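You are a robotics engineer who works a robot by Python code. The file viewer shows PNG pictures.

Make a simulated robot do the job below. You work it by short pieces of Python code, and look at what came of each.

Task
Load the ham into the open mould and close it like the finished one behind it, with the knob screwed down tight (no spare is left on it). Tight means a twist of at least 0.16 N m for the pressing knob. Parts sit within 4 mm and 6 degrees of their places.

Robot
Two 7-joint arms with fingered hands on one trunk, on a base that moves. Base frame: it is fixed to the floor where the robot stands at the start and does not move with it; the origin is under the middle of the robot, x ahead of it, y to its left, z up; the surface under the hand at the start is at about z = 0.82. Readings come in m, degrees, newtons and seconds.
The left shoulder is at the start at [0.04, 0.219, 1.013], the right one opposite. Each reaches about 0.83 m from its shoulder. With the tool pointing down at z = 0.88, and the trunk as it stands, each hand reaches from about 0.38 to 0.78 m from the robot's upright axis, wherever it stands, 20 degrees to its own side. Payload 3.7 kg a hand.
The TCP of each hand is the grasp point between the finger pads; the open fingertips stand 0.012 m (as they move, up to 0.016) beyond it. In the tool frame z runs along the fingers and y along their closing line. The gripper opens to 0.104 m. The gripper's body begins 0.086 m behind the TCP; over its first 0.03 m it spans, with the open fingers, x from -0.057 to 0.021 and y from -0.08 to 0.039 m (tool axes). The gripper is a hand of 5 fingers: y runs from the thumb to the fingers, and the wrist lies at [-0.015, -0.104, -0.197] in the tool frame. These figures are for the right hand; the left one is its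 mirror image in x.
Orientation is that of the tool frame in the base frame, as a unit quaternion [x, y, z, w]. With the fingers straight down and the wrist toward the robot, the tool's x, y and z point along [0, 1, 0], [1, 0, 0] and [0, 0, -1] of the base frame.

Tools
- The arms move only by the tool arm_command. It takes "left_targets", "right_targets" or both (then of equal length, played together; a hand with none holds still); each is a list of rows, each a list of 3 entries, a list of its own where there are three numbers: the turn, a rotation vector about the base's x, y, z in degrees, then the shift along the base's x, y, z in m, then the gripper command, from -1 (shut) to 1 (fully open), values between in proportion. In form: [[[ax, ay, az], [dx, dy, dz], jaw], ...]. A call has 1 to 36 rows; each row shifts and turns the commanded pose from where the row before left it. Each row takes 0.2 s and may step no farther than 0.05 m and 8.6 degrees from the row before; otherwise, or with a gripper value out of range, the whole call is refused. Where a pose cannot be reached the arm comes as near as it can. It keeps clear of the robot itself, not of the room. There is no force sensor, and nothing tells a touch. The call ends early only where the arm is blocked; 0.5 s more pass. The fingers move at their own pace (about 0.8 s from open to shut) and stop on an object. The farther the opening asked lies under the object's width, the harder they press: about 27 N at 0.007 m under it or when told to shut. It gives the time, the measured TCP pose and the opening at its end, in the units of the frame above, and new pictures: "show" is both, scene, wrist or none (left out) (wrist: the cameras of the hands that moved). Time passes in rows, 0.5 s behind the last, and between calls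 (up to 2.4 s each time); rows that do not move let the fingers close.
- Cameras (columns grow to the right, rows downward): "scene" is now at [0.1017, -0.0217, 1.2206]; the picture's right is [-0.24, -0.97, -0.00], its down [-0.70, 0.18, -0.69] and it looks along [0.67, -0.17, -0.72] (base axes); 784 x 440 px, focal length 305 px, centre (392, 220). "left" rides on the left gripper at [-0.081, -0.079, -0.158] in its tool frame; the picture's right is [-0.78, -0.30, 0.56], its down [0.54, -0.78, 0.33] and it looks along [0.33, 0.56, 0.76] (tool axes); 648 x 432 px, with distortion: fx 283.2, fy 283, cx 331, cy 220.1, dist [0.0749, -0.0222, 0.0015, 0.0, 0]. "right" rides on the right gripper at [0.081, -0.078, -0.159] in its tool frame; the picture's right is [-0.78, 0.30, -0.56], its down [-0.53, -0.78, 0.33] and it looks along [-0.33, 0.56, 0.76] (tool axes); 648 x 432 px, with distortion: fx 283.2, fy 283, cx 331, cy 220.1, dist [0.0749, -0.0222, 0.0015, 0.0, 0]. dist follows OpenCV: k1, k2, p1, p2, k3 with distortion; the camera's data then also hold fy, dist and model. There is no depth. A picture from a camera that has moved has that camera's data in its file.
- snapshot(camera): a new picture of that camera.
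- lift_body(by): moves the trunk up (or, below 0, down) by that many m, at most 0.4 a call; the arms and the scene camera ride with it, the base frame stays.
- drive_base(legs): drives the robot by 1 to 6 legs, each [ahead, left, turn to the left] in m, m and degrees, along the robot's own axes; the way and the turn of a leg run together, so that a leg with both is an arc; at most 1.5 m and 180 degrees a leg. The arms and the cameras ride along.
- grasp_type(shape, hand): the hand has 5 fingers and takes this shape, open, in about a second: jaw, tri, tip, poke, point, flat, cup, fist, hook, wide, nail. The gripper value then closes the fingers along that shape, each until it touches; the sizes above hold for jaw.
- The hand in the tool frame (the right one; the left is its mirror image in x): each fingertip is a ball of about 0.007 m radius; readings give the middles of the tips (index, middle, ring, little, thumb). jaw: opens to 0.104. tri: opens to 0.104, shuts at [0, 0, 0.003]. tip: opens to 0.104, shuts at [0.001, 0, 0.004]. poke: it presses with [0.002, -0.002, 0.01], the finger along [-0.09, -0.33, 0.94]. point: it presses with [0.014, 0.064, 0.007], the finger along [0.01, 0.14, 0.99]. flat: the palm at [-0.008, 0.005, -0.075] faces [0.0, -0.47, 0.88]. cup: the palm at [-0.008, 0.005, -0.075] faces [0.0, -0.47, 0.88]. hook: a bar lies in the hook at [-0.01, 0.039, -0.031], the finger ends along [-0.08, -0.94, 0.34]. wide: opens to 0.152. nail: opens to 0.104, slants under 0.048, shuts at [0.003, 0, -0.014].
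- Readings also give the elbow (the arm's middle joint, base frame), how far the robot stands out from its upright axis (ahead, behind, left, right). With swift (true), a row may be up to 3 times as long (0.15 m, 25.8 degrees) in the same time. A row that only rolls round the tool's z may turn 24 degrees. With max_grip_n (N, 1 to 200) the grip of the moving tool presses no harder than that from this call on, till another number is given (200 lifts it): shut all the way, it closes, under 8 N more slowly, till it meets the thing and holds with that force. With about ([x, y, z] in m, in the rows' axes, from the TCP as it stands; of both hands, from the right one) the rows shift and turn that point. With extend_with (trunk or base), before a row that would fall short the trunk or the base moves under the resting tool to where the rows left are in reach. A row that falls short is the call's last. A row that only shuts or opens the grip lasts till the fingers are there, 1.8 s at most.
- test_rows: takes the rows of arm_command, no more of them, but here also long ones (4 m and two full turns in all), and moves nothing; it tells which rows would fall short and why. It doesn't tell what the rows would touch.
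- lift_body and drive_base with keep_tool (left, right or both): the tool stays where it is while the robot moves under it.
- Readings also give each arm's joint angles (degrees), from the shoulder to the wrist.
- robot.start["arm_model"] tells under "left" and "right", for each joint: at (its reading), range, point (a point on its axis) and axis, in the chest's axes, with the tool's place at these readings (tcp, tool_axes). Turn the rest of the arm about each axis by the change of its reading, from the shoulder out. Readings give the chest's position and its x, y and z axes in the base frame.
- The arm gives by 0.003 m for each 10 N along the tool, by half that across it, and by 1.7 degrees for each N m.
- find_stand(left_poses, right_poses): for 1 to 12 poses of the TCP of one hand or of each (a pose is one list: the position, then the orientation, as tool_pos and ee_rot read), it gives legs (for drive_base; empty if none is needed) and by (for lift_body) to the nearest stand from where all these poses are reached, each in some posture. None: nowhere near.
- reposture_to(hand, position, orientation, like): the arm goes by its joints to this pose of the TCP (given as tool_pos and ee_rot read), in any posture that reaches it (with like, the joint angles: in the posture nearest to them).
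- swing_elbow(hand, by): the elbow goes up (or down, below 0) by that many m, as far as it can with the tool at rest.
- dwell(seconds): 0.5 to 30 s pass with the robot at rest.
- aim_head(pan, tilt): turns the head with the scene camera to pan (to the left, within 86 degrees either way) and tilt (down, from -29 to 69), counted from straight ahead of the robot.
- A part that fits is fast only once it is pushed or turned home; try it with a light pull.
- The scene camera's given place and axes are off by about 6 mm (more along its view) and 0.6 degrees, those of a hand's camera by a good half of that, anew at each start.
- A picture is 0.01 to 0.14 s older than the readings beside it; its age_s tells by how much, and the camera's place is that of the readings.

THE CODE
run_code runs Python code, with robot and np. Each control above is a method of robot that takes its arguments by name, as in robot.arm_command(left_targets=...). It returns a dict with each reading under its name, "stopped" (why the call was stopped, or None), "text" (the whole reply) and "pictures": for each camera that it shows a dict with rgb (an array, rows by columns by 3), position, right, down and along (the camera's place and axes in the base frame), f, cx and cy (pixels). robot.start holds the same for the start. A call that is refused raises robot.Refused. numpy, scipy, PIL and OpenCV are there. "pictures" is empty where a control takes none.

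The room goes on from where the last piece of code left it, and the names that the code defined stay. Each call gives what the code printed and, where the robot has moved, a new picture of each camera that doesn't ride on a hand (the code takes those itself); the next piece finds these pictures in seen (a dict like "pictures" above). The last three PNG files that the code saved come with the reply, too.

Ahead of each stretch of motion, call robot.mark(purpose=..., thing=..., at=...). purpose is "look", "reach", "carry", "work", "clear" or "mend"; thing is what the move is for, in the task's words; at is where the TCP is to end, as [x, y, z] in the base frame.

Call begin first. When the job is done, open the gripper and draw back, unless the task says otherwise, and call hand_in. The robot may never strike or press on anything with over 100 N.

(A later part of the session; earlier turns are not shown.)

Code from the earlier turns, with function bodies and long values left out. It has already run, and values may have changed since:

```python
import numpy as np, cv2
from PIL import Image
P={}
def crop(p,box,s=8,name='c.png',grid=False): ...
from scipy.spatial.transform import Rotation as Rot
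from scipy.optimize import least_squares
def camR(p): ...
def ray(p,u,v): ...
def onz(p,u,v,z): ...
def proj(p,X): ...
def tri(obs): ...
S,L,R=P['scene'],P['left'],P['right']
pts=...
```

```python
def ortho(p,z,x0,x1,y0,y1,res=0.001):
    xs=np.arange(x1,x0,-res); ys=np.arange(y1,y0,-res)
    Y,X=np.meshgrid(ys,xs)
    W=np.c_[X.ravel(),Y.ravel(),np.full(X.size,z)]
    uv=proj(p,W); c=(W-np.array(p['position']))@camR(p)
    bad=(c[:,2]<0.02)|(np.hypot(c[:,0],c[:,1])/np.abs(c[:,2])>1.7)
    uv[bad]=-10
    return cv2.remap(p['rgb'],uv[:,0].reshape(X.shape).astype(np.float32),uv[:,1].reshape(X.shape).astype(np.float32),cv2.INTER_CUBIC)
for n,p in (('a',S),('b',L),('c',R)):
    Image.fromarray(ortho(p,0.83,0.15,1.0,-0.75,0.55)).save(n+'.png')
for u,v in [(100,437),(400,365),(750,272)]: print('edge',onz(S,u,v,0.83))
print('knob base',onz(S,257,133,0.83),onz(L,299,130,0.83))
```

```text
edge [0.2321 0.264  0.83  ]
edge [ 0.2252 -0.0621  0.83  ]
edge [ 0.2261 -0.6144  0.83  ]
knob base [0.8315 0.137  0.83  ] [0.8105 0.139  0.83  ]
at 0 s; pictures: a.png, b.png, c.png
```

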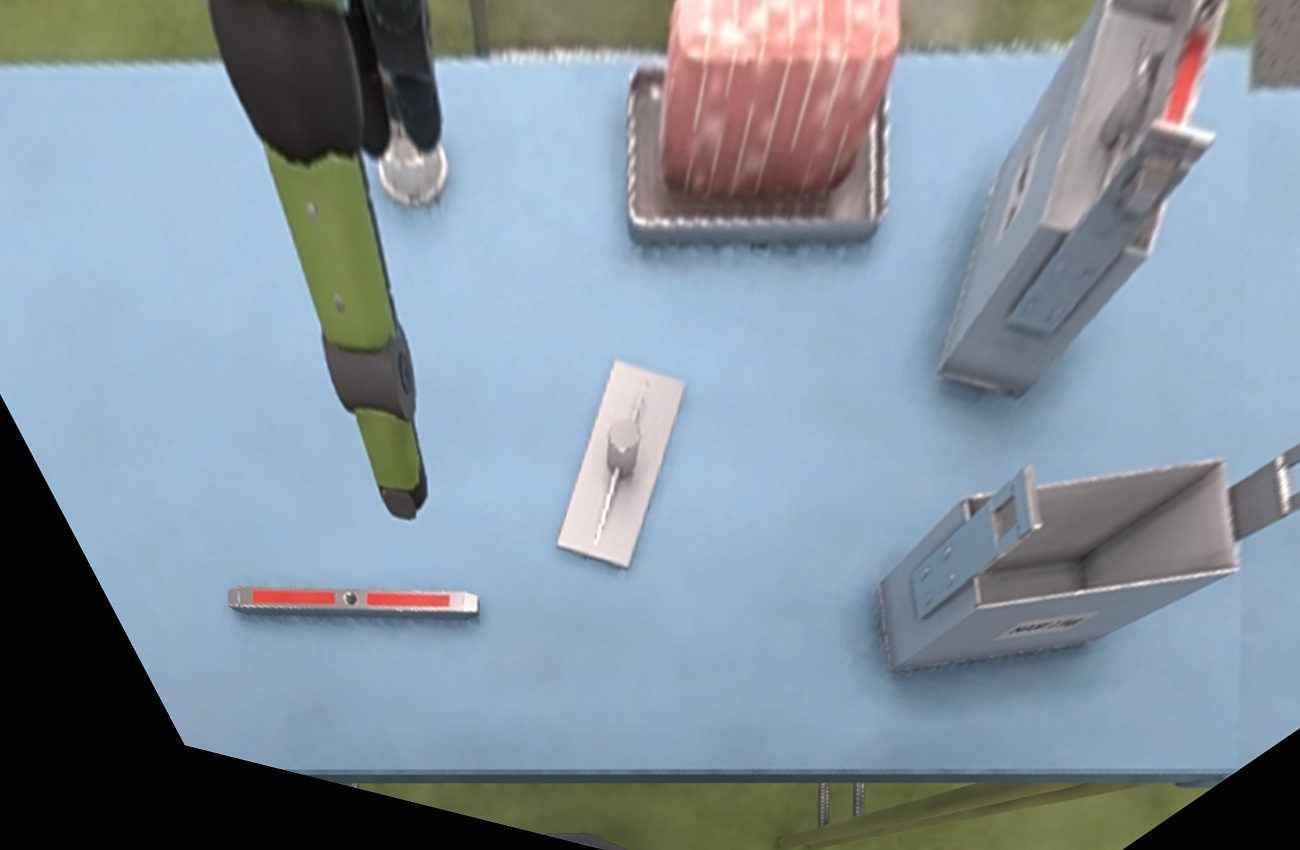

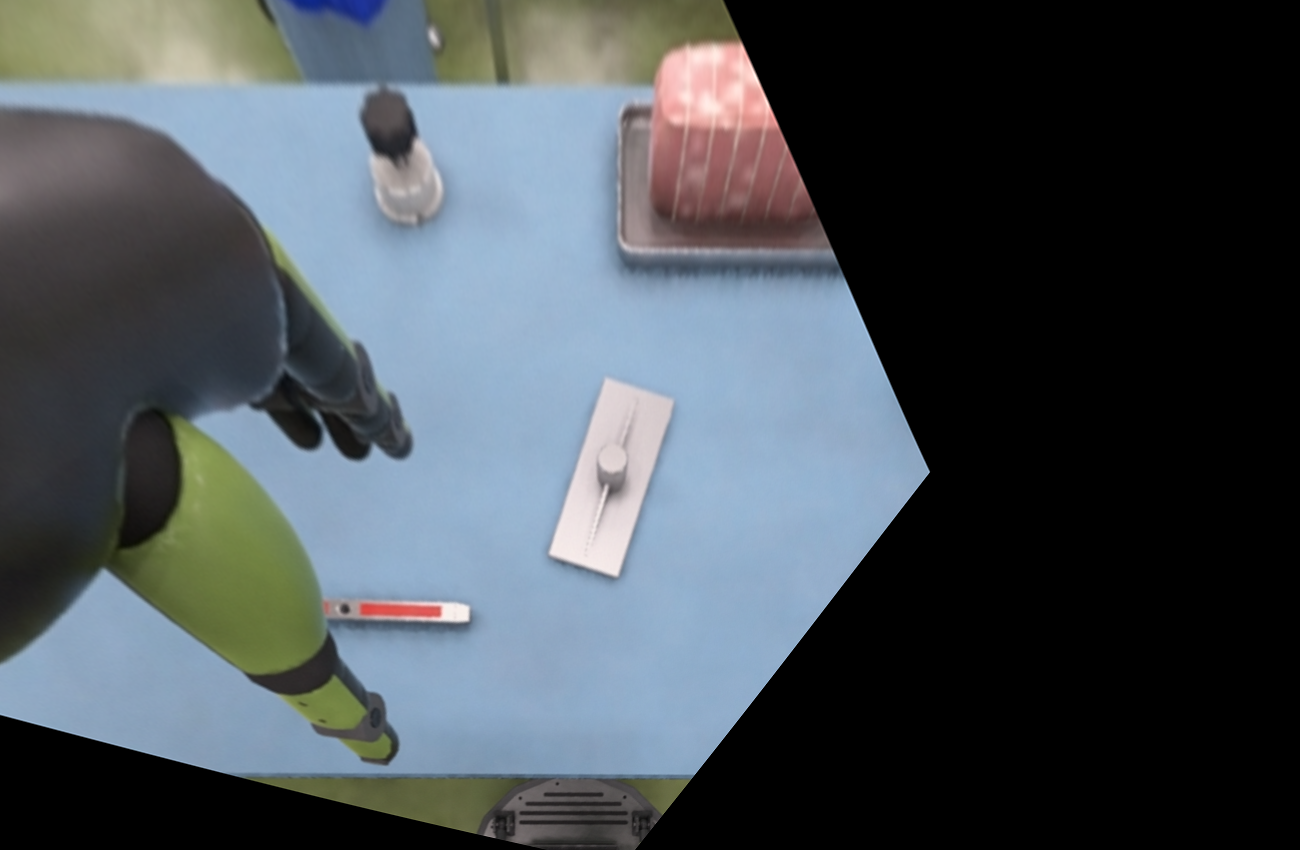

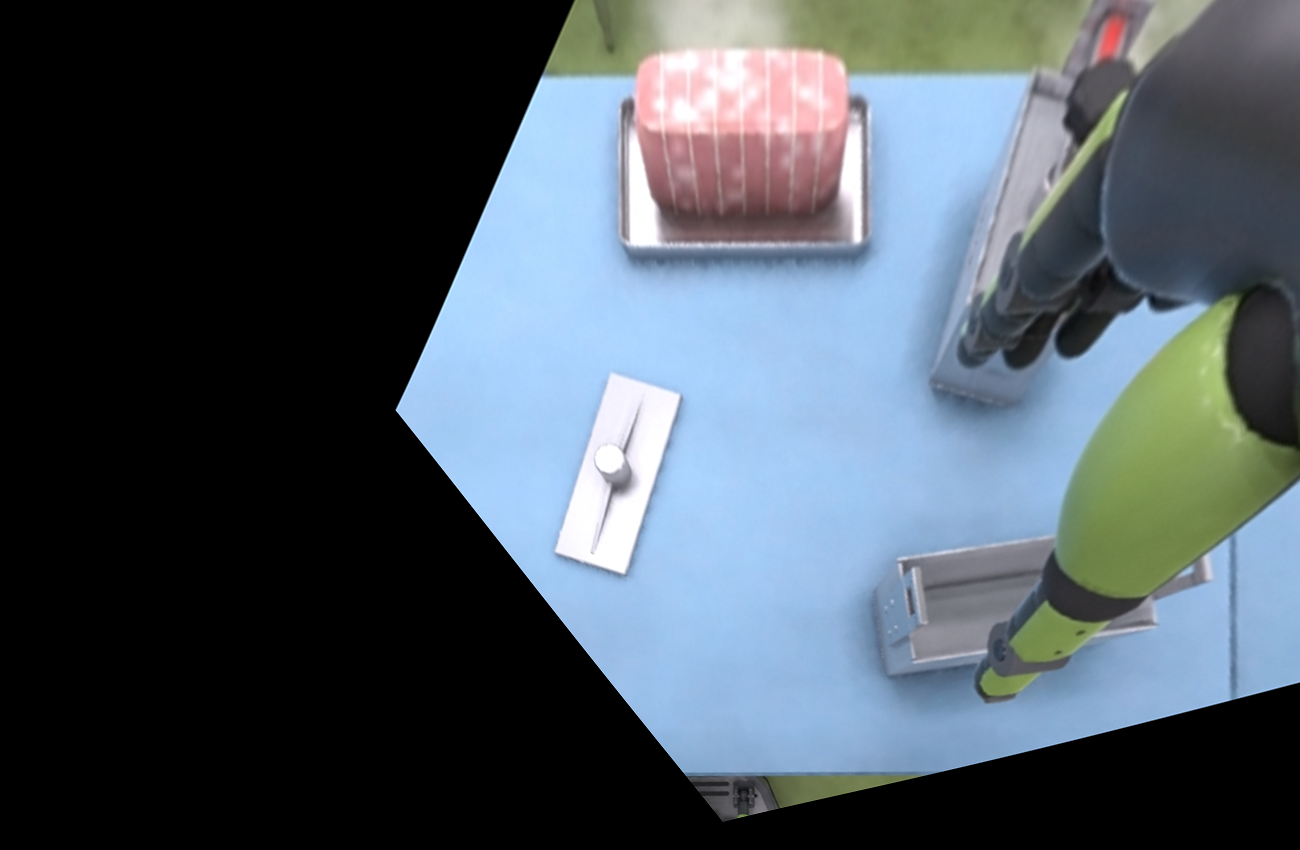

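```python
AM=robot.start['arm_model']
R0=np.array([[0,1,0],[1,0,0],[0,0,-1.]]).T  # columns tool x,y,z
def Rz(a): return Rot.from_euler('z',a,degrees=True).as_matrix()
def Ry(a): return Rot.from_euler('y',a,degrees=True).as_matrix()
def Rx(a): return Rot.from_euler('x',a,degrees=True).as_matrix()
def pose(p,M): return list(map(float,p))+list(map(float,Rot.from_matrix(M).as_quat()))
def fk(h,q,allp=False):
    m=AM[h]; T=np.eye(4); pts=[]
    for i in range(7):
        a=np.array(m['axis'][i]);a/=np.linalg.norm(a);p=np.array(m['point'][i])
        pts.append(T[:3,:3]@p+T[:3,3])
        Rr=Rot.from_rotvec(a*np.radians(q[i]-m['at'][i])).as_matrix()
        D=np.eye(4);D[:3,:3]=Rr;D[:3,3]=p-Rr@p; T=T@D
    pos=T[:3,:3]@np.array(m['tcp'])+T[:3,3]; M=T[:3,:3]@np.array(m['tool_axes']).T
    return (pos,M,pts) if allp else (pos,M)
for name,hand,ps in [('ham','right',[pose([0.81,-0.19,0.89],R0)]),('ham tilt','right',[pose([0.81,-0.19,0.89],Ry(-15)@R0)]),
   ('mould','right',[pose([0.38,-0.425,0.93],Rz(8)@R0)]),
   ('knobL','left',[pose([0.82,0.14,0.89],R0)]),('knobR','right',[pose([0.82,0.14,0.89],Rz(25)@R0)]),
   ('barL','left',[pose([0.39,0.2,0.84],R0)]),('barR','right',[pose([0.39,0.2,0.84],R0)]),
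   ('lidR','right',[pose([0.53,-0.07,0.85],Rz(73)@R0)]),
   ('mouldL','left',[pose([0.38,-0.425,0.96],Rz(8)@R0)])]:
    try:
        r=robot.find_stand(**{hand+'_poses':ps}); print(name,r['text'])
    except Exception as e: print(name,e)
r=robot.test_rows(right_targets=[[[0,0,0],[0.81-0.3467,-0.19+0.2928,1.0-1.1269],1],[[0,0,0],[0,0,-0.11],1]]); print(r['text'])
```

```text
ham legs: [[0.225, 0.0, 0.0]]
by: 0.1
ham tilt legs: [[0.075, 0.0, 0.0], [0.0, 0.0, 15.0]]
by: 0.0
mould legs: []
by: 0.0
knobL legs: [[0.225, 0.0, 0.0]]
by: 0.1
knobR legs: [[0.225, 0.15, 0.0]]
by: 0.1
barL legs: []
by: 0.0
barR legs: []
by: 0.0
lidR legs: []
by: 0.0
mouldL legs: [[0.0, -0.225, 0.0]]
by: 0.1
right hand would fall short: row 1, 2 (row 1: joint 1, 2 at its end (1 is at the shoulder); short by 0.187 m and 0.0 degrees; no clear posture reaches the last pose from here; it does with the base 0.2 m ahead and 0.0 to the left; with extend_with the robot looks for a place from which the rows are in reach)
right fingertips at the last pose, as now bent (base frame): [[0.867, -0.183, 0.888], [0.868, -0.2, 0.887], [0.868, -0.217, 0.891], [0.866, -0.232, 0.91], [0.75, -0.189, 0.889]]
at 0 s; pictures: scene
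```

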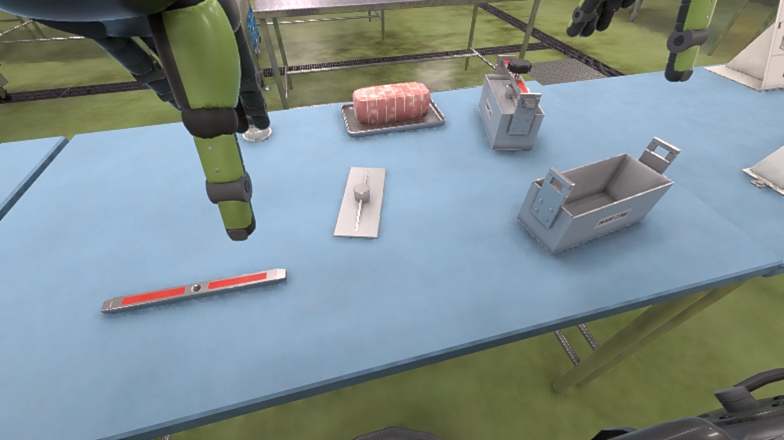

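```python
for nm,p,uvs in (('L',L,[(647,431),(500,431),(560,338),(647,380)]),('R',R,[(0,431),(80,431),(80,392),(0,368)]),('S',S,[(392,439),(392,427),(200,439),(600,439)])):
    for u,v in uvs: print(nm,u,v,onz(p,u,v,0.83),onz(p,u,v,0.3))
def ik(h,pos,M,q0,w=0.0):
    rng=np.array(AM[h]['range'])
    def f(q):
        p,Mm=fk(h,q)
        return np.r_[(p-pos)*1000,Rot.from_matrix(Mm@M.T).as_rotvec()*200,(q-q0)*0.003]
    r=least_squares(f,np.clip(q0,rng[:,0]+3.1,rng[:,1]-3.1),bounds=(rng[:,0]+3,rng[:,1]-3),max_nfev=60)
    return r.x,np.linalg.norm(r.fun[:6])
p,M,pts=fk('right',AM['right']['at'],True); print(np.linalg.norm(pts[3]-pts[1]),np.linalg.norm(pts[5]-pts[3]))
qR=np.array(AM['right']['at']);qL=np.array(AM['left']['at'])
for bx in (0.06,0.08,0.1,0.12,0.15):
  for lift in (0,0.1,0.2):
    ch=np.array([bx,0,1.0132+lift])
    out=[]
    for tgt in ([0.81,-0.19,0.885],[0.81,-0.19,0.96]):
        q,e=ik('right',np.array(tgt)-ch,R0,qR); out.append((np.round(q).astype(int).tolist(),round(e,1)))
    print(bx,lift,out)
```

```text
L 647 431 [ 0.1337 -0.0708  0.83  ] [ 0.0338 -0.1063  0.3   ]
L 500 431 [0.1605 0.0458 0.83  ] [0.094  0.1557 0.3   ]
L 560 338 [ 0.2193 -0.0593  0.83  ] [ 0.2262 -0.0806  0.3   ]
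L 647 380 [ 0.1671 -0.0973  0.83  ] [ 0.1089 -0.1659  0.3   ]
R 0 431 [ 0.1789 -0.1724  0.83  ] [ 0.0772 -0.124   0.3   ]
R 80 431 [ 0.1932 -0.2321  0.83  ] [ 0.108  -0.2533  0.3   ]
R 80 392 [ 0.2225 -0.21    0.83  ] [ 0.1714 -0.2055  0.3   ]
R 0 368 [ 0.2227 -0.1373  0.83  ] [ 0.1719 -0.048   0.3   ]
S 392 439 [ 0.1557 -0.0347  0.83  ] [ 0.229  -0.0524  0.3   ]
S 392 427 [ 0.166  -0.0373  0.83  ] [ 0.2532 -0.0585  0.3   ]
S 200 439 [0.2046 0.1612 0.83  ] [0.3443 0.4094 0.3   ]
S 600 439 [ 0.1028 -0.2467  0.83  ] [ 0.1042 -0.5521  0.3   ]
0.31787533719997846 0.29356268495842586
0.06 0 [([-63, 144, 53, 76, -94, 32, -131], np.float64(90.3)), ([-63, 144, 63, 71, -92, 42, -139], np.float64(84.0))]
0.06 0.1 [([-63, 144, 41, 82, -106, 22, -114], np.float64(117.5)), ([-63, 144, 50, 78, -96, 29, -128], np.float64(95.0))]
0.06 0.2 [([-63, 144, 31, 88, -128, 16, -90], np.float64(164.9)), ([-63, 144, 38, 84, -111, 20, -109], np.float64(127.7))]
0.08 0 [([-63, 144, 54, 77, -94, 35, -131], np.float64(75.9)), ([-63, 144, 65, 72, -92, 45, -138], np.float64(70.4))]
0.08 0.1 [([-63, 144, 41, 84, -106, 23, -114], np.float64(102.9)), ([-63, 144, 50, 79, -96, 32, -128], np.float64(80.5))]
0.08 0.2 [([-63, 144, 31, 89, -128, 16, -90], np.float64(151.0)), ([-63, 144, 38, 85, -111, 21, -109], np.float64(113.1))]
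0.1 0 [([-63, 144, 55, 78, -94, 38, -131], np.float64(62.0)), ([-63, 144, 66, 73, -92, 49, -138], np.float64(57.2))]
0.1 0.1 [([-63, 144, 41, 85, -106, 25, -114], np.float64(88.7)), ([-63, 144, 51, 80, -96, 34, -127], np.float64(66.4))]
0.1 0.2 [([-63, 144, 31, 90, -129, 17, -89], np.float64(137.4)), ([-63, 144, 38, 86, -111, 22, -108], np.float64(99.0))]
0.12 0 [([-63, 144, 56, 80, -95, 41, -130], np.float64(48.6)), ([-63, 144, 68, 75, -92, 52, -137], np.float64(44.4))]
0.12 0.1 [([-63, 144, 42, 86, -107, 26, -113], np.float64(74.8)), ([-63, 144, 52, 81, -96, 37, -127], np.float64(52.8))]
0.12 0.2 [([-63, 144, 31, 92, -129, 18, -88], np.float64(124.2)), ([-63, 144, 38, 88, -111, 24, -107], np.float64(85.2))]
0.15 0 [([-63, 144, 58, 82, -95, 46, -129], np.float64(29.3)), ([-63, 144, 70, 77, -93, 58, -136], np.float64(26.2))]
0.15 0.1 [([-63, 144, 42, 89, -107, 30, -112], np.float64(54.8)), ([-63, 144, 54, 84, -97, 42, -125], np.float64(33.2))]
0.15 0.2 [([-63, 144, 30, 94, -131, 20, -86], np.float64(105.2)), ([-63, 144, 39, 90, -112, 26, -106], np.float64(65.3))]
at 0 s; pictures: none, as the robot has not moved
```

```python
rs=np.random.RandomState(0)
def sols(h,pos,M,n=25):
    rng=np.array(AM[h]['range']); out=[]
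    for i in range(n):
        q0=rng[:,0]+rs.rand(7)*(rng[:,1]-rng[:,0])
        q,e=ik(h,pos,M,q0)
        if e<1: out.append(q)
    return out
def show(h,tgt,M,ch,n=25):
    ss=sols(h,np.array(tgt)-ch,M,n)
    ss.sort(key=lambda q:fk(h,q,True)[2][3][2])
    for q in ss: print('   ',np.round(q).astype(int).tolist(),'elbow',np.round(fk(h,q,True)[2][3]+ch,2))
import time;t=time.time()
ch=np.array([0.11,0,1.1132])
print('ham');show('right',[0.81,-0.19,0.885],R0,ch)
print('mould');show('right',[0.38,-0.425,0.94],Rz(8)@R0,ch)
print('lid');show('right',[0.53,-0.07,0.85],Rz(73)@R0,ch)
print(time.time()-t)
```

```text
ham
    [60, -2, 2, 57, -3, -79, 0] elbow [ 0.43 -0.21  0.97]
    [61, 6, -15, 57, 12, -78, 10] elbow [ 0.44 -0.25  0.98]
    [61, 9, -20, 57, 16, -78, 12] elbow [ 0.44 -0.26  0.98]
    [62, -12, 22, 57, -20, -77, -11] elbow [ 0.43 -0.16  0.98]
    [62, -12, 22, 57, 160, 77, 169] elbow [ 0.43 -0.16  0.98]
    [63, 11, -26, 57, -159, 77, -165] elbow [ 0.44 -0.27  0.99]
    [63, 12, -28, 57, 23, -76, 16] elbow [ 0.44 -0.28  0.99]
    [63, -15, 28, 57, 155, 76, 166] elbow [ 0.43 -0.15  0.99]
    [63, 13, -30, 57, 24, -76, 17] elbow [ 0.44 -0.28  0.99]
    [65, 15, -35, 57, -152, 75, -160] elbow [ 0.44 -0.29  1.  ]
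    [67, -20, 41, 57, -35, -72, -20] elbow [ 0.43 -0.12  1.01]
    [67, 18, -44, 57, 35, -73, 23] elbow [ 0.44 -0.3   1.01]
    [71, 21, -54, 57, 43, -69, 28] elbow [ 0.44 -0.32  1.03]
    [75, 23, -63, 57, -131, 66, -149] elbow [ 0.44 -0.33  1.04]
    [82, 25, -80, 57, -120, 60, -144] elbow [ 0.44 -0.34  1.08]
    [98, 23, -116, 57, -95, 45, -138] elbow [ 0.45 -0.33  1.15]
    [101, 22, -124, 57, -89, 41, -138] elbow [ 0.45 -0.32  1.16]
    [107, -20, 139, 57, 73, 34, 144] elbow [ 0.44 -0.12  1.19]
    [108, -18, 144, 57, 67, 31, 145] elbow [ 0.44 -0.13  1.19]
mould
    [-10, 42, 59, 135, 73, -112, -3] elbow [ 0.12 -0.44  0.89]
    [-23, 47, 63, 135, 78, -101, 0] elbow [ 0.08 -0.46  0.92]
    [-27, 48, 64, 135, 79, -98, 0] elbow [ 0.07 -0.47  0.93]
    [-38, 51, 69, 135, 82, -89, 2] elbow [ 0.04 -0.48  0.97]
    [100, -2, 90, 135, -73, -112, -138] elbow [ 0.46 -0.23  1.17]
    [100, -2, 90, 135, 107, 112, 42] elbow [ 0.46 -0.23  1.17]
    [100, -2, 90, 135, 107, 112, 42] elbow [ 0.46 -0.23  1.17]
    [31, 138, -59, 135, -54, 15, 160] elbow [ 0.04 -0.44  1.31]
    [28, 139, -59, 135, -47, 14, 155] elbow [ 0.05 -0.44  1.32]
    [28, 139, -59, 135, -46, 13, 154] elbow [ 0.05 -0.44  1.32]
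    [28, 140, -59, 135, -46, 13, 153] elbow [ 0.05 -0.44  1.32]
    [25, 141, -58, 135, 145, -11, -37] elbow [ 0.06 -0.43  1.33]
    [19, 144, -58, 135, -1, 9, 110] elbow [ 0.08 -0.42  1.35]
    [19, 144, -58, 135, -1, 9, 110] elbow [ 0.08 -0.42  1.35]
    [151, 10, 115, 135, 88, 56, 35] elbow [ 0.31 -0.29  1.38]
    [165, 17, 119, 135, 81, 40, 37] elbow [ 0.24 -0.33  1.4 ]
    [167, 18, 120, 135, 80, 37, 38] elbow [ 0.23 -0.33  1.4 ]
lid
    [39, 29, -35, 113, 65, -87, -19] elbow [ 0.34 -0.36  0.9 ]
    [45, 35, -45, 113, 70, -79, -16] elbow [ 0.35 -0.39  0.93]
    [45, 35, -45, 113, -110, 79, 164] elbow [ 0.35 -0.39  0.93]
    [45, 35, -45, 113, 70, -79, -15] elbow [ 0.35 -0.39  0.94]
    [46, 36, -47, 113, 71, -77, -15] elbow [ 0.35 -0.39  0.94]
    [49, 38, -51, 113, -107, 75, 166] elbow [ 0.35 -0.4   0.95]
    [52, 40, -54, 113, -106, 72, 167] elbow [ 0.36 -0.41  0.97]
    [67, 45, -74, 113, 81, -59, -10] elbow [ 0.37 -0.43  1.03]
    [108, 40, -126, 113, -78, 26, 169] elbow [ 0.4  -0.41  1.18]
    [112, 37, -132, 113, 107, -21, -14] elbow [ 0.4 -0.4  1.2]
    [114, 35, -135, 113, -69, 19, 164] elbow [ 0.4  -0.39  1.21]
    [120, 29, -144, 113, -48, 12, 147] elbow [ 0.4  -0.36  1.24]
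17.91943883895874
at 0 s; pictures: none, as the robot has not moved
```

```python
def ikm(h,pos,M,q0):
    rng=np.array(AM[h]['range']); mid=rng.mean(1); hw=(rng[:,1]-rng[:,0])/2
    def f(q):
        p,Mm=fk(h,q)
        return np.r_[(p-pos)*1000,Rot.from_matrix(Mm@M.T).as_rotvec()*200,((q-mid)/hw)**3*0.7,(q-q0)*0.001]
    r=least_squares(f,np.clip(q0,rng[:,0]+1.1,rng[:,1]-1.1),bounds=(rng[:,0]+1,rng[:,1]-1),max_nfev=80)
    return r.x,np.linalg.norm(r.fun[:6])
def chain(h,ps,base,q0,pr=True):
    bx,by,hd,lift=base; q=np.array(q0,float)
    for nm,p,M in ps:
        Rb=Rz(hd); ch=np.array([bx,by,1.0132+lift])
        q,e=ikm(h,Rb.T@(np.array(p)-ch),Rb.T@M,q)
        if pr: print('   ',nm,np.round(q).astype(int).tolist(),round(e,1),'elb',np.round(Rb@fk(h,q,True)[2][3]+ch,2))
    return q
ps=[('hamup',[0.81,-0.19,0.98],R0),('ham',[0.81,-0.19,0.885],R0),('mid',[0.55,-0.25,1.02],R0),('mouldup',[0.38,-0.425,1.05],Rz(8)@R0),('mould',[0.38,-0.425,0.93],Rz(8)@R0),('mid',[0.45,-0.25,1.0],Rz(40)@R0),('lid',[0.53,-0.07,0.85],Rz(73)@R0),('bar',[0.39,0.2,0.84],R0)]
for base in [(0.09,0,0,0.1),(0.09,0,0,0.2),(0.09,0.06,0,0.17),(0.0,0,0,0.17)]:
    print(base); chain('right',ps,base,[63,13,-30,57,24,-76,17])
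```

```text
(0.09, 0, 0, 0.1)
    hamup [81, 14, -44, 45, 39, -77, 18] 0.0 elb [ 0.44 -0.28  1.08]
    ham [76, 18, -60, 47, 48, -64, 25] 0.0 elb [ 0.43 -0.3   1.05]
    mid [103, 65, -84, 121, 73, -82, 57] 0.0 elb [ 0.28 -0.5   1.15]
    mouldup [84, 115, -56, 127, 105, -74, 8] 0.0 elb [ 0.01 -0.51  1.14]
    mould [77, 121, -79, 133, 91, -48, 7] 0.0 elb [-0.01 -0.5   1.15]
    mid [79, 84, -60, 132, 96, -69, 10] 0.0 elb [ 0.18 -0.53  1.11]
    lid [65, 43, -71, 108, 82, -61, -14] 0.0 elb [ 0.36 -0.42  1.02]
    bar [78, -22, -98, 96, 45, -105, 115] 0.0 elb [ 0.41 -0.08  1.05]
(0.09, 0, 0, 0.2)
    hamup [70, 14, -43, 46, 34, -68, 19] 0.0 elb [ 0.43 -0.28  1.12]
    ham [68, 14, -58, 38, 43, -53, 23] 0.0 elb [ 0.42 -0.28  1.1 ]
    mid [80, 67, -78, 125, 57, -75, 61] 0.0 elb [ 0.27 -0.5   1.19]
    mouldup [82, 120, -78, 133, 93, -54, 6] 0.0 elb [-0.01 -0.5   1.24]
    mould [44, 116, -79, 131, 61, -18, 30] 0.0 elb [ 0.05 -0.51  1.3 ]
    mid [49, 85, -51, 135, 80, -54, 10] 0.0 elb [ 0.17 -0.53  1.2 ]
    lid [49, 39, -66, 101, 72, -56, -22] 0.0 elb [ 0.33 -0.4   1.05]
    bar [27, -19, -79, 88, -13, -105, 76] 0.0 elb [ 0.27 -0.1   0.95]
(0.09, 0.06, 0, 0.17)
    hamup [73, 20, -43, 46, 40, -70, 13] 0.0 elb [ 0.42 -0.25  1.11]
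    ham [68, 20, -53, 41, 46, -56, 15] 0.0 elb [ 0.42 -0.25  1.08]
    mid [79, 75, -71, 121, 65, -73, 48] 0.0 elb [ 0.23 -0.46  1.17]
    mouldup [88, 120, -76, 121, 101, -63, -7] 0.0 elb [-0.01 -0.44  1.19]
    mould [61, 119, -86, 121, 98, -28, -11] 0.0 elb [ 0.01 -0.45  1.25]
    mid [54, 96, -53, 128, 98, -52, -8] 0.0 elb [ 0.13 -0.48  1.2 ]
    lid [51, 49, -64, 104, 81, -58, -29] 0.0 elb [ 0.31 -0.38  1.05]
    bar [66, -11, -103, 105, 32, -105, 115] 0.0 elb [ 0.41 -0.08  1.05]
(0.0, 0, 0, 0.17)
    hamup [85, 0, -14, 8, 12, -47, 4] 39.4 elb [ 0.36 -0.21  1.17]
    ham [76, 0, -17, 8, 13, -38, 5] 47.5 elb [ 0.35 -0.21  1.13]
    mid [95, 6, 21, 3, -16, -90, -10] 135.7 elb [ 0.35 -0.26  1.23]
    mouldup [97, 42, 30, 3, -5, -112, -50] 183.8 elb [ 0.27 -0.44  1.23]
    mould [76, 44, 36, 3, 7, -101, -60] 182.2 elb [ 0.26 -0.45  1.15]
    mid [89, 16, 30, 3, 3, -107, -59] 171.4 elb [ 0.34 -0.32  1.19]
    lid [74, -5, 29, 3, 7, -83, -79] 78.4 elb [ 0.35 -0.2   1.11]
    bar [62, -17, -93, 80, 26, -95, 95] 0.0 elb [ 0.3  -0.11  1.04]
at 0 s; pictures: none, as the robot has not moved
```

```python
import pickle
DB={}
def keep(tag,cam,r):
    p=dict(r['pictures'][cam]); p['cam']=cam; p['rd']={k:v for k,v in r.items() if k not in('pictures','text')}
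    DB[cam[0].upper()+str(tag)]=p; return p
def grab(tag,cams=('scene','left','right')):
    for c in cams: keep(tag,c,robot.snapshot(camera=c))
    pickle.dump(DB,open('db.pkl','wb'))
def sv(key,name,s=2):
    p=DB[key]; Image.fromarray(p['rgb']).resize((p['rgb'].shape[1]*s,p['rgb'].shape[0]*s),Image.BICUBIC).save(name)
def st(r,h='right'):
    print('t',r['time'],'stopped',r['stopped'],h,r[h+'_tool_pos'],np.round(Rot.from_matrix(Rot.from_quat(r[h+'_ee_rot']).as_matrix()@R0.T).as_rotvec(degrees=True),2),'open',r[h+'_opening'],'q',r[h+'_joint angles'],'elb',r[h+'_elbow'])
grab(0)
robot.mark(purpose='reach',thing='ham',at=[0.81,-0.19,0.885])
r=robot.lift_body(by=0.16); print(r['text'])
grab(1)
r=robot.drive_base(legs=[[0.09,0.03,0]]); print(r['text'])
grab(2)
sv('S2','a.png');sv('R2','b.png');sv('L2','c.png')
```

```text
time: 2.5
left_tool_pos: [0.2932, 0.0398, 1.2577]
left_ee_rot: [0.707, 0.707, 0.0, -0.001]
left_opening: 0.1037
left_shape: jaw
left_fingertips: [[-0.006, 0.0574, 0.0038], [0.0111, 0.0588, 0.0041], [0.028, 0.0598, -0.0006], [0.043, 0.0568, -0.0191], [-0.0006, -0.0588, 0.0025]]
left_joint angles: [140.1, 26.1, -76.7, 116.0, 109.3, -101.5, 93.2]
left_elbow: [0.2252, 0.3422, 1.3982]
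right_tool_pos: [0.3468, -0.2938, 1.2875]
right_ee_rot: [0.708, 0.706, 0.001, -0.001]
right_opening: 0.1034
right_shape: jaw
right_fingertips: [[0.0064, 0.0582, 0.0032], [-0.0108, 0.0591, 0.004], [-0.0279, 0.059, -0.0002], [-0.0432, 0.0574, -0.0197], [-0.0005, -0.0584, 0.0018]]
right_joint angles: [6.6, 124.2, 38.5, 110.5, -61.7, 82.8, -141.4]
right_elbow: [0.0366, -0.4733, 1.363]
trunk travel left (down, up): [-0.41, 0.061]
robot x, y, heading: [-0.0008, 0.0039, -0.0]
stands out: [0.423, 0.338, 0.405, 0.555]
chest position: [0.0015, -0.0013, 1.1716]
chest axes: [[1.0, 0.0, -0.0006], [0.0, 1.0, 0.0012], [0.0006, -0.0012, 1.0]]
head pan, tilt: [-14.0, 46.2]
time: 4.3
left_tool_pos: [0.3827, 0.0704, 1.2572]
left_ee_rot: [0.706, 0.709, -0.002, -0.001]
left_opening: 0.1036
left_shape: jaw
left_fingertips: [[-0.006, 0.0574, 0.0038], [0.0111, 0.0588, 0.0041], [0.028, 0.0598, -0.0006], [0.043, 0.0568, -0.0191], [-0.0006, -0.0588, 0.0025]]
left_joint angles: [140.1, 26.1, -76.7, 115.9, 109.3, -101.6, 93.2]
left_elbow: [0.3106, 0.3719, 1.4015]
right_tool_pos: [0.4373, -0.2624, 1.2855]
right_ee_rot: [0.707, 0.707, 0.0, -0.001]
right_opening: 0.1038
right_shape: jaw
right_fingertips: [[0.0064, 0.0582, 0.0032], [-0.0108, 0.0591, 0.004], [-0.0279, 0.059, -0.0002], [-0.0432, 0.0574, -0.0197], [-0.0005, -0.0584, 0.0018]]
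right_joint angles: [6.5, 124.2, 38.5, 110.4, -61.7, 82.8, -141.4]
right_elbow: [0.1234, -0.4419, 1.3636]
trunk travel left (down, up): [-0.41, 0.061]
robot x, y, heading: [0.0859, 0.0313, 0.3]
stands out: [0.424, 0.337, 0.405, 0.554]
chest position: [0.0911, 0.0284, 1.1737]
chest axes: [[1.0, 0.0025, -0.0018], [-0.0025, 1.0, 0.0005], [0.0018, -0.0005, 1.0]]
head pan, tilt: [-14.0, 46.2]
at 4 s; pictures: scene, a.png, b.png, c.png
```

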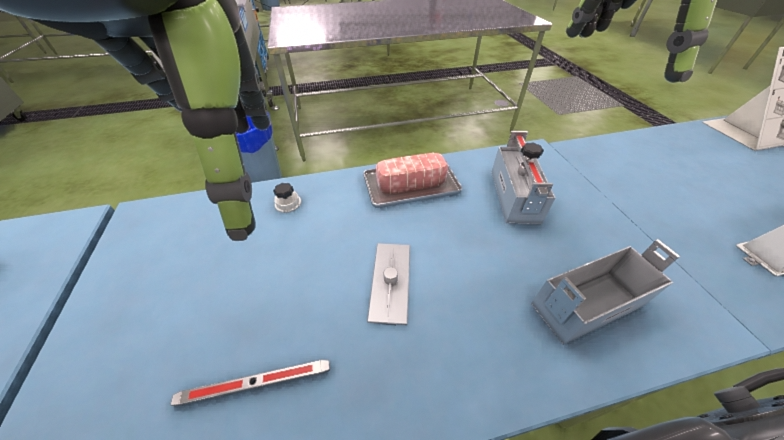

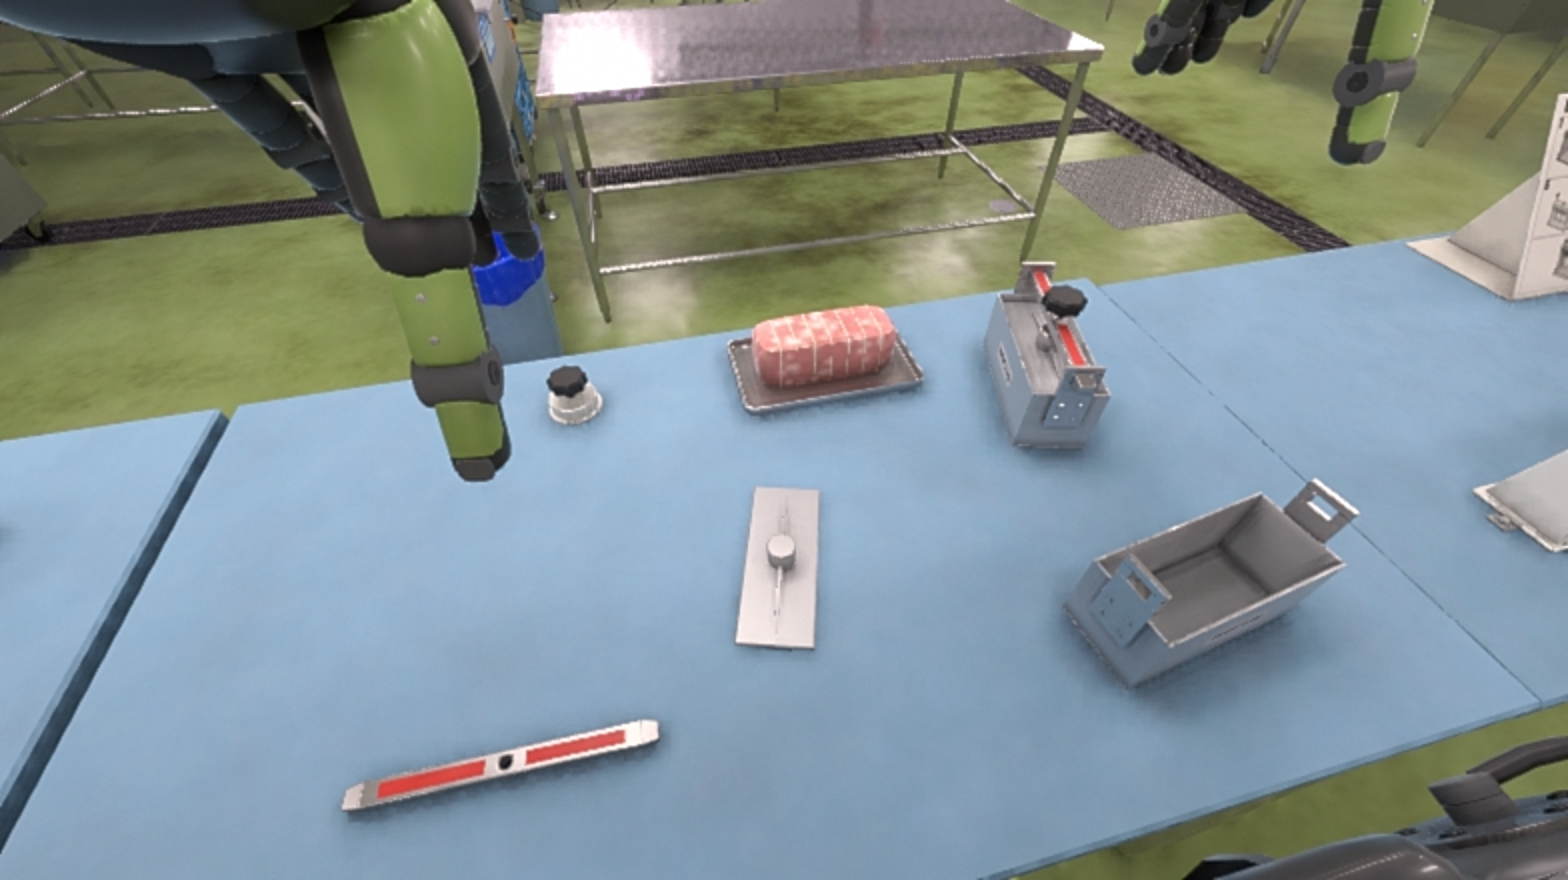

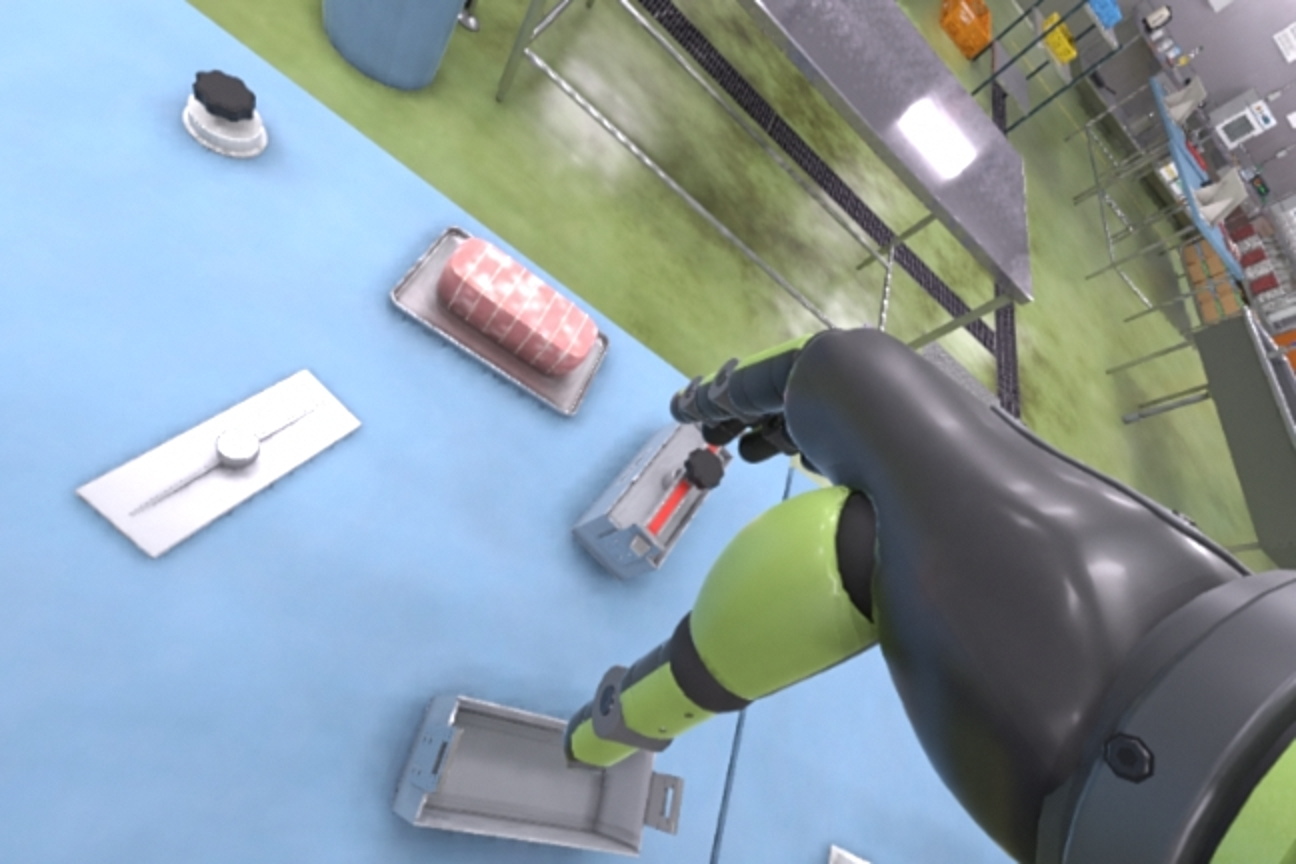

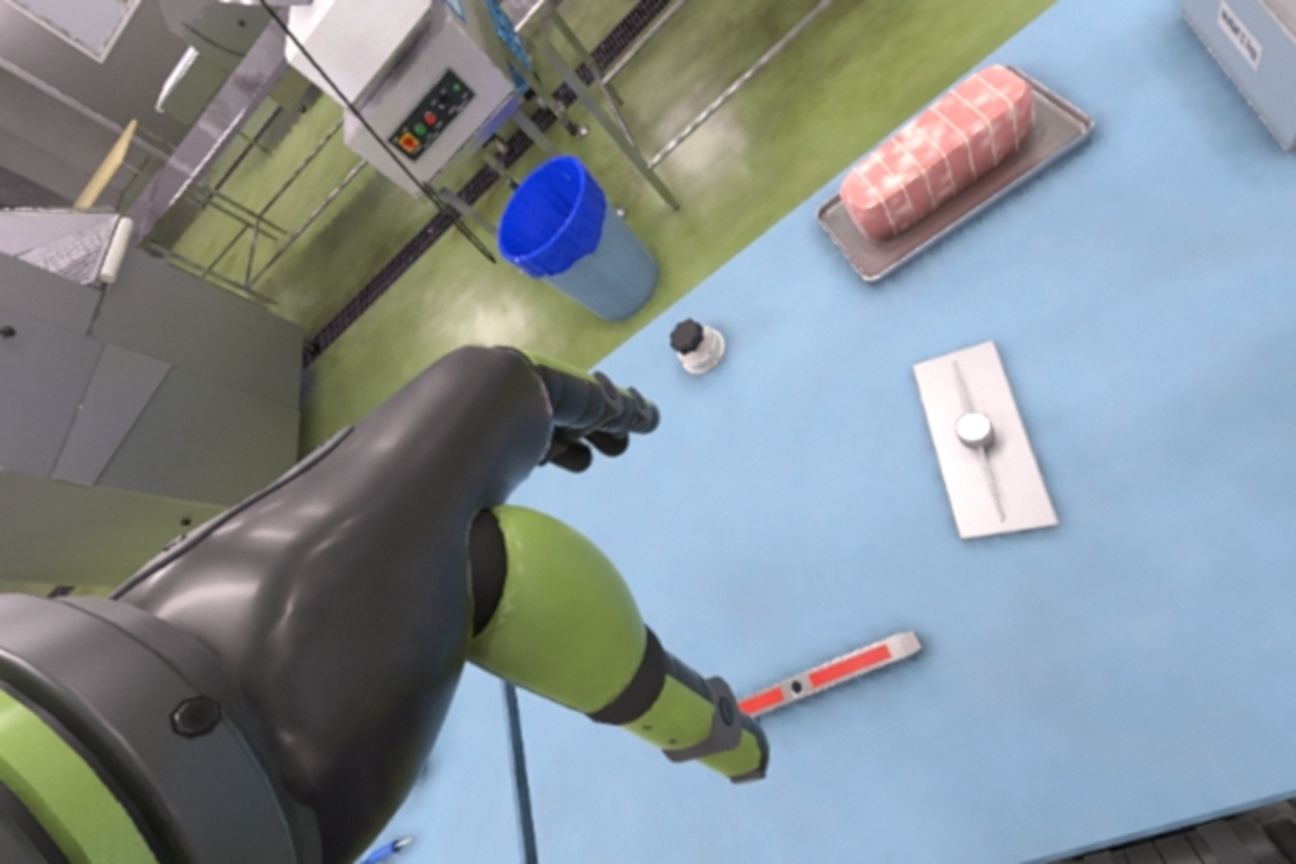

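```python
r=DB['R2']['rd']; ch=np.array(r['chest position']); q0=np.array(r['right_joint angles'])
tgt=np.array([0.74,-0.19,1.06])
q1,e=ikm('right',tgt-ch,R0,np.array([73,20,-43,46,40,-70,13.])); print(q1,e)
for s in np.linspace(0,1,9):
    p,M,pts=fk('right',q0+(q1-q0)*s,True); print(round(s,2),p+ch,M[:,2],pts[3]+ch)
for k in DB:
    p=DB[k]
    if p['cam']!='scene':
        h=p['cam'];M=Rot.from_quat(p['rd'][h+'_ee_rot']).as_matrix()
        print(k,M.T@(p['position']-np.array(p['rd'][h+'_tool_pos'])),M.T@p['along'],M.T@p['right'])
    else: print(k,p['position']-np.array(p['rd']['chest position']),p['along'],p['right'])
```

```text
Traceback (most recent call last):
  File "code12", line 2, in <module>
    r=DB['R2']['rd']; ch=np.array(r['chest position']); q0=np.array(r['right_joint angles'])
                                  ~^^^^^^^^^^^^^^^^^^
KeyError: 'chest position'
at 4 s; pictures: none, as the robot has not moved
```

```python
print(DB['R2']['rd'])
ch=np.array([0.0911, 0.0284, 1.1737]); q0=np.array([6.5, 124.2, 38.5, 110.4, -61.7, 82.8, -141.4])
tgt=np.array([0.74,-0.19,1.06])
q1,e=ikm('right',tgt-ch,R0,np.array([73,20,-43,46,40,-70,13.])); print(q1,e)
for s in np.linspace(0,1,9):
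    p,M,pts=fk('right',q0+(q1-q0)*s,True); print(round(s,2),p+ch,M[:,2],pts[3]+ch)
for k in DB:
    p=DB[k]; print(k,p['position'],p['along'],p['right'])
```

```text
{'stopped': None, 'taken': ''}
[ 79.6678  31.9176 -54.529   74.1062  51.4109 -84.3938  31.552 ] 0.017888852863097895
0.0 [ 0.4376 -0.2622  1.2888] [-0.0003  0.0012 -1.    ] [ 0.1255 -0.4448  1.3639]
0.12 [ 0.4701 -0.2366  1.3528] [ 0.1626  0.7562 -0.6338] [ 0.1133 -0.4787  1.3053]
0.25 [ 0.499  -0.2855  1.4509] [0.2515 0.9451 0.2086] [ 0.121  -0.4998  1.2431]
0.38 [ 0.5369 -0.4055  1.4987] [0.288  0.4174 0.8619] [ 0.1484 -0.5068  1.1851]
0.5 [ 0.6041 -0.5217  1.4488] [ 0.4045 -0.3567  0.8421] [ 0.1924 -0.4994  1.1383]
0.62 [ 0.6941 -0.5519  1.327 ] [ 0.5911 -0.7653  0.2548] [ 0.2476 -0.478   1.1084]
0.75 [ 0.7674 -0.4731  1.1965] [ 0.6415 -0.6312 -0.4359] [ 0.3067 -0.4435  1.0984]
0.88 [ 0.7847 -0.3301  1.1037] [ 0.411  -0.2552 -0.8752] [ 0.3621 -0.3979  1.1085]
1.0 [ 0.74 -0.19  1.06] [-0.  0. -1.] [ 0.4067 -0.3435  1.1361]
S0 [ 0.1017 -0.0217  1.2206] [ 0.6717 -0.1668 -0.7218] [-0.2421 -0.9703 -0.0011]
L0 [ 0.2138 -0.0423  1.255 ] [ 0.5548  0.3352 -0.7614] [-0.2953 -0.7762 -0.557 ]
R0 [ 0.2662 -0.2139  1.2844] [ 0.5564 -0.3344 -0.7607] [ 0.294  -0.7772  0.5565]
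S1 [ 0.1027 -0.022   1.3807] [ 0.6711 -0.1667 -0.7224] [-0.2421 -0.9703 -0.001 ]
L1 [ 0.2141 -0.0421  1.4146] [ 0.5551  0.335  -0.7613] [-0.2966 -0.7754 -0.5575]
R1 [ 0.2691 -0.2141  1.4453] [ 0.5556 -0.3342 -0.7614] [ 0.2946 -0.7772  0.5561]
S2 [0.1934 0.0092 1.3806] [ 0.6707 -0.1654 -0.723 ] [-0.2395 -0.9709 -0.0001]
L2 [ 0.3068 -0.0116  1.4146] [ 0.553   0.3363 -0.7623] [-0.2958 -0.776  -0.557 ]
R2 [ 0.3593 -0.1818  1.4449] [ 0.5547 -0.3329 -0.7626] [ 0.2956 -0.7778  0.5546]
at 4 s; pictures: none, as the robot has not moved
```

```python
robot.mark(purpose='reach',thing='ham',at=[0.81,-0.19,0.885])
try:
    r=robot.reposture_to(hand='right',position=[0.76,-0.19,1.04],orientation=[0.7071,0.7071,0,0],like=[76,26,-50,62,48,-78,25])
    print(r['text']); LAST=r
    grab(3,('scene','right'))
    sv('S3','a.png');sv('R3','b.png')
except robot.Refused as e: print(e)
```

```text
time: 9.9
left_tool_pos: [0.3823, 0.0702, 1.2579]
left_ee_rot: [0.706, 0.709, -0.001, -0.001]
left_opening: 0.1036
left_shape: jaw
left_fingertips: [[-0.006, 0.0574, 0.0038], [0.0111, 0.0588, 0.0041], [0.028, 0.0598, -0.0006], [0.043, 0.0568, -0.0191], [-0.0006, -0.0588, 0.0025]]
left_joint angles: [140.4, 26.0, -76.6, 115.9, 109.5, -101.7, 93.3]
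left_elbow: [0.311, 0.3719, 1.3994]
right_tool_pos: [0.7605, -0.1902, 1.0398]
right_ee_rot: [0.707, 0.707, 0.001, 0.0]
right_opening: 0.1038
right_shape: jaw
right_fingertips: [[0.0064, 0.0582, 0.0032], [-0.0108, 0.0591, 0.004], [-0.0279, 0.059, -0.0002], [-0.0432, 0.0574, -0.0197], [-0.0005, -0.0584, 0.0018]]
right_joint angles: [76.4, 27.5, -48.4, 68.2, 45.5, -83.4, 26.7]
right_elbow: [0.4108, -0.322, 1.1182]
trunk travel left (down, up): [-0.41, 0.061]
robot x, y, heading: [0.0856, 0.0312, 0.3]
stands out: [0.747, 0.337, 0.405, 0.431]
chest position: [0.0913, 0.0297, 1.1712]
chest axes: [[1.0, 0.0024, -0.0023], [-0.0024, 1.0, 0.0005], [0.0023, -0.0005, 1.0]]
head pan, tilt: [-14.0, 46.2]
at 10 s; pictures: scene, a.png, b.png
```

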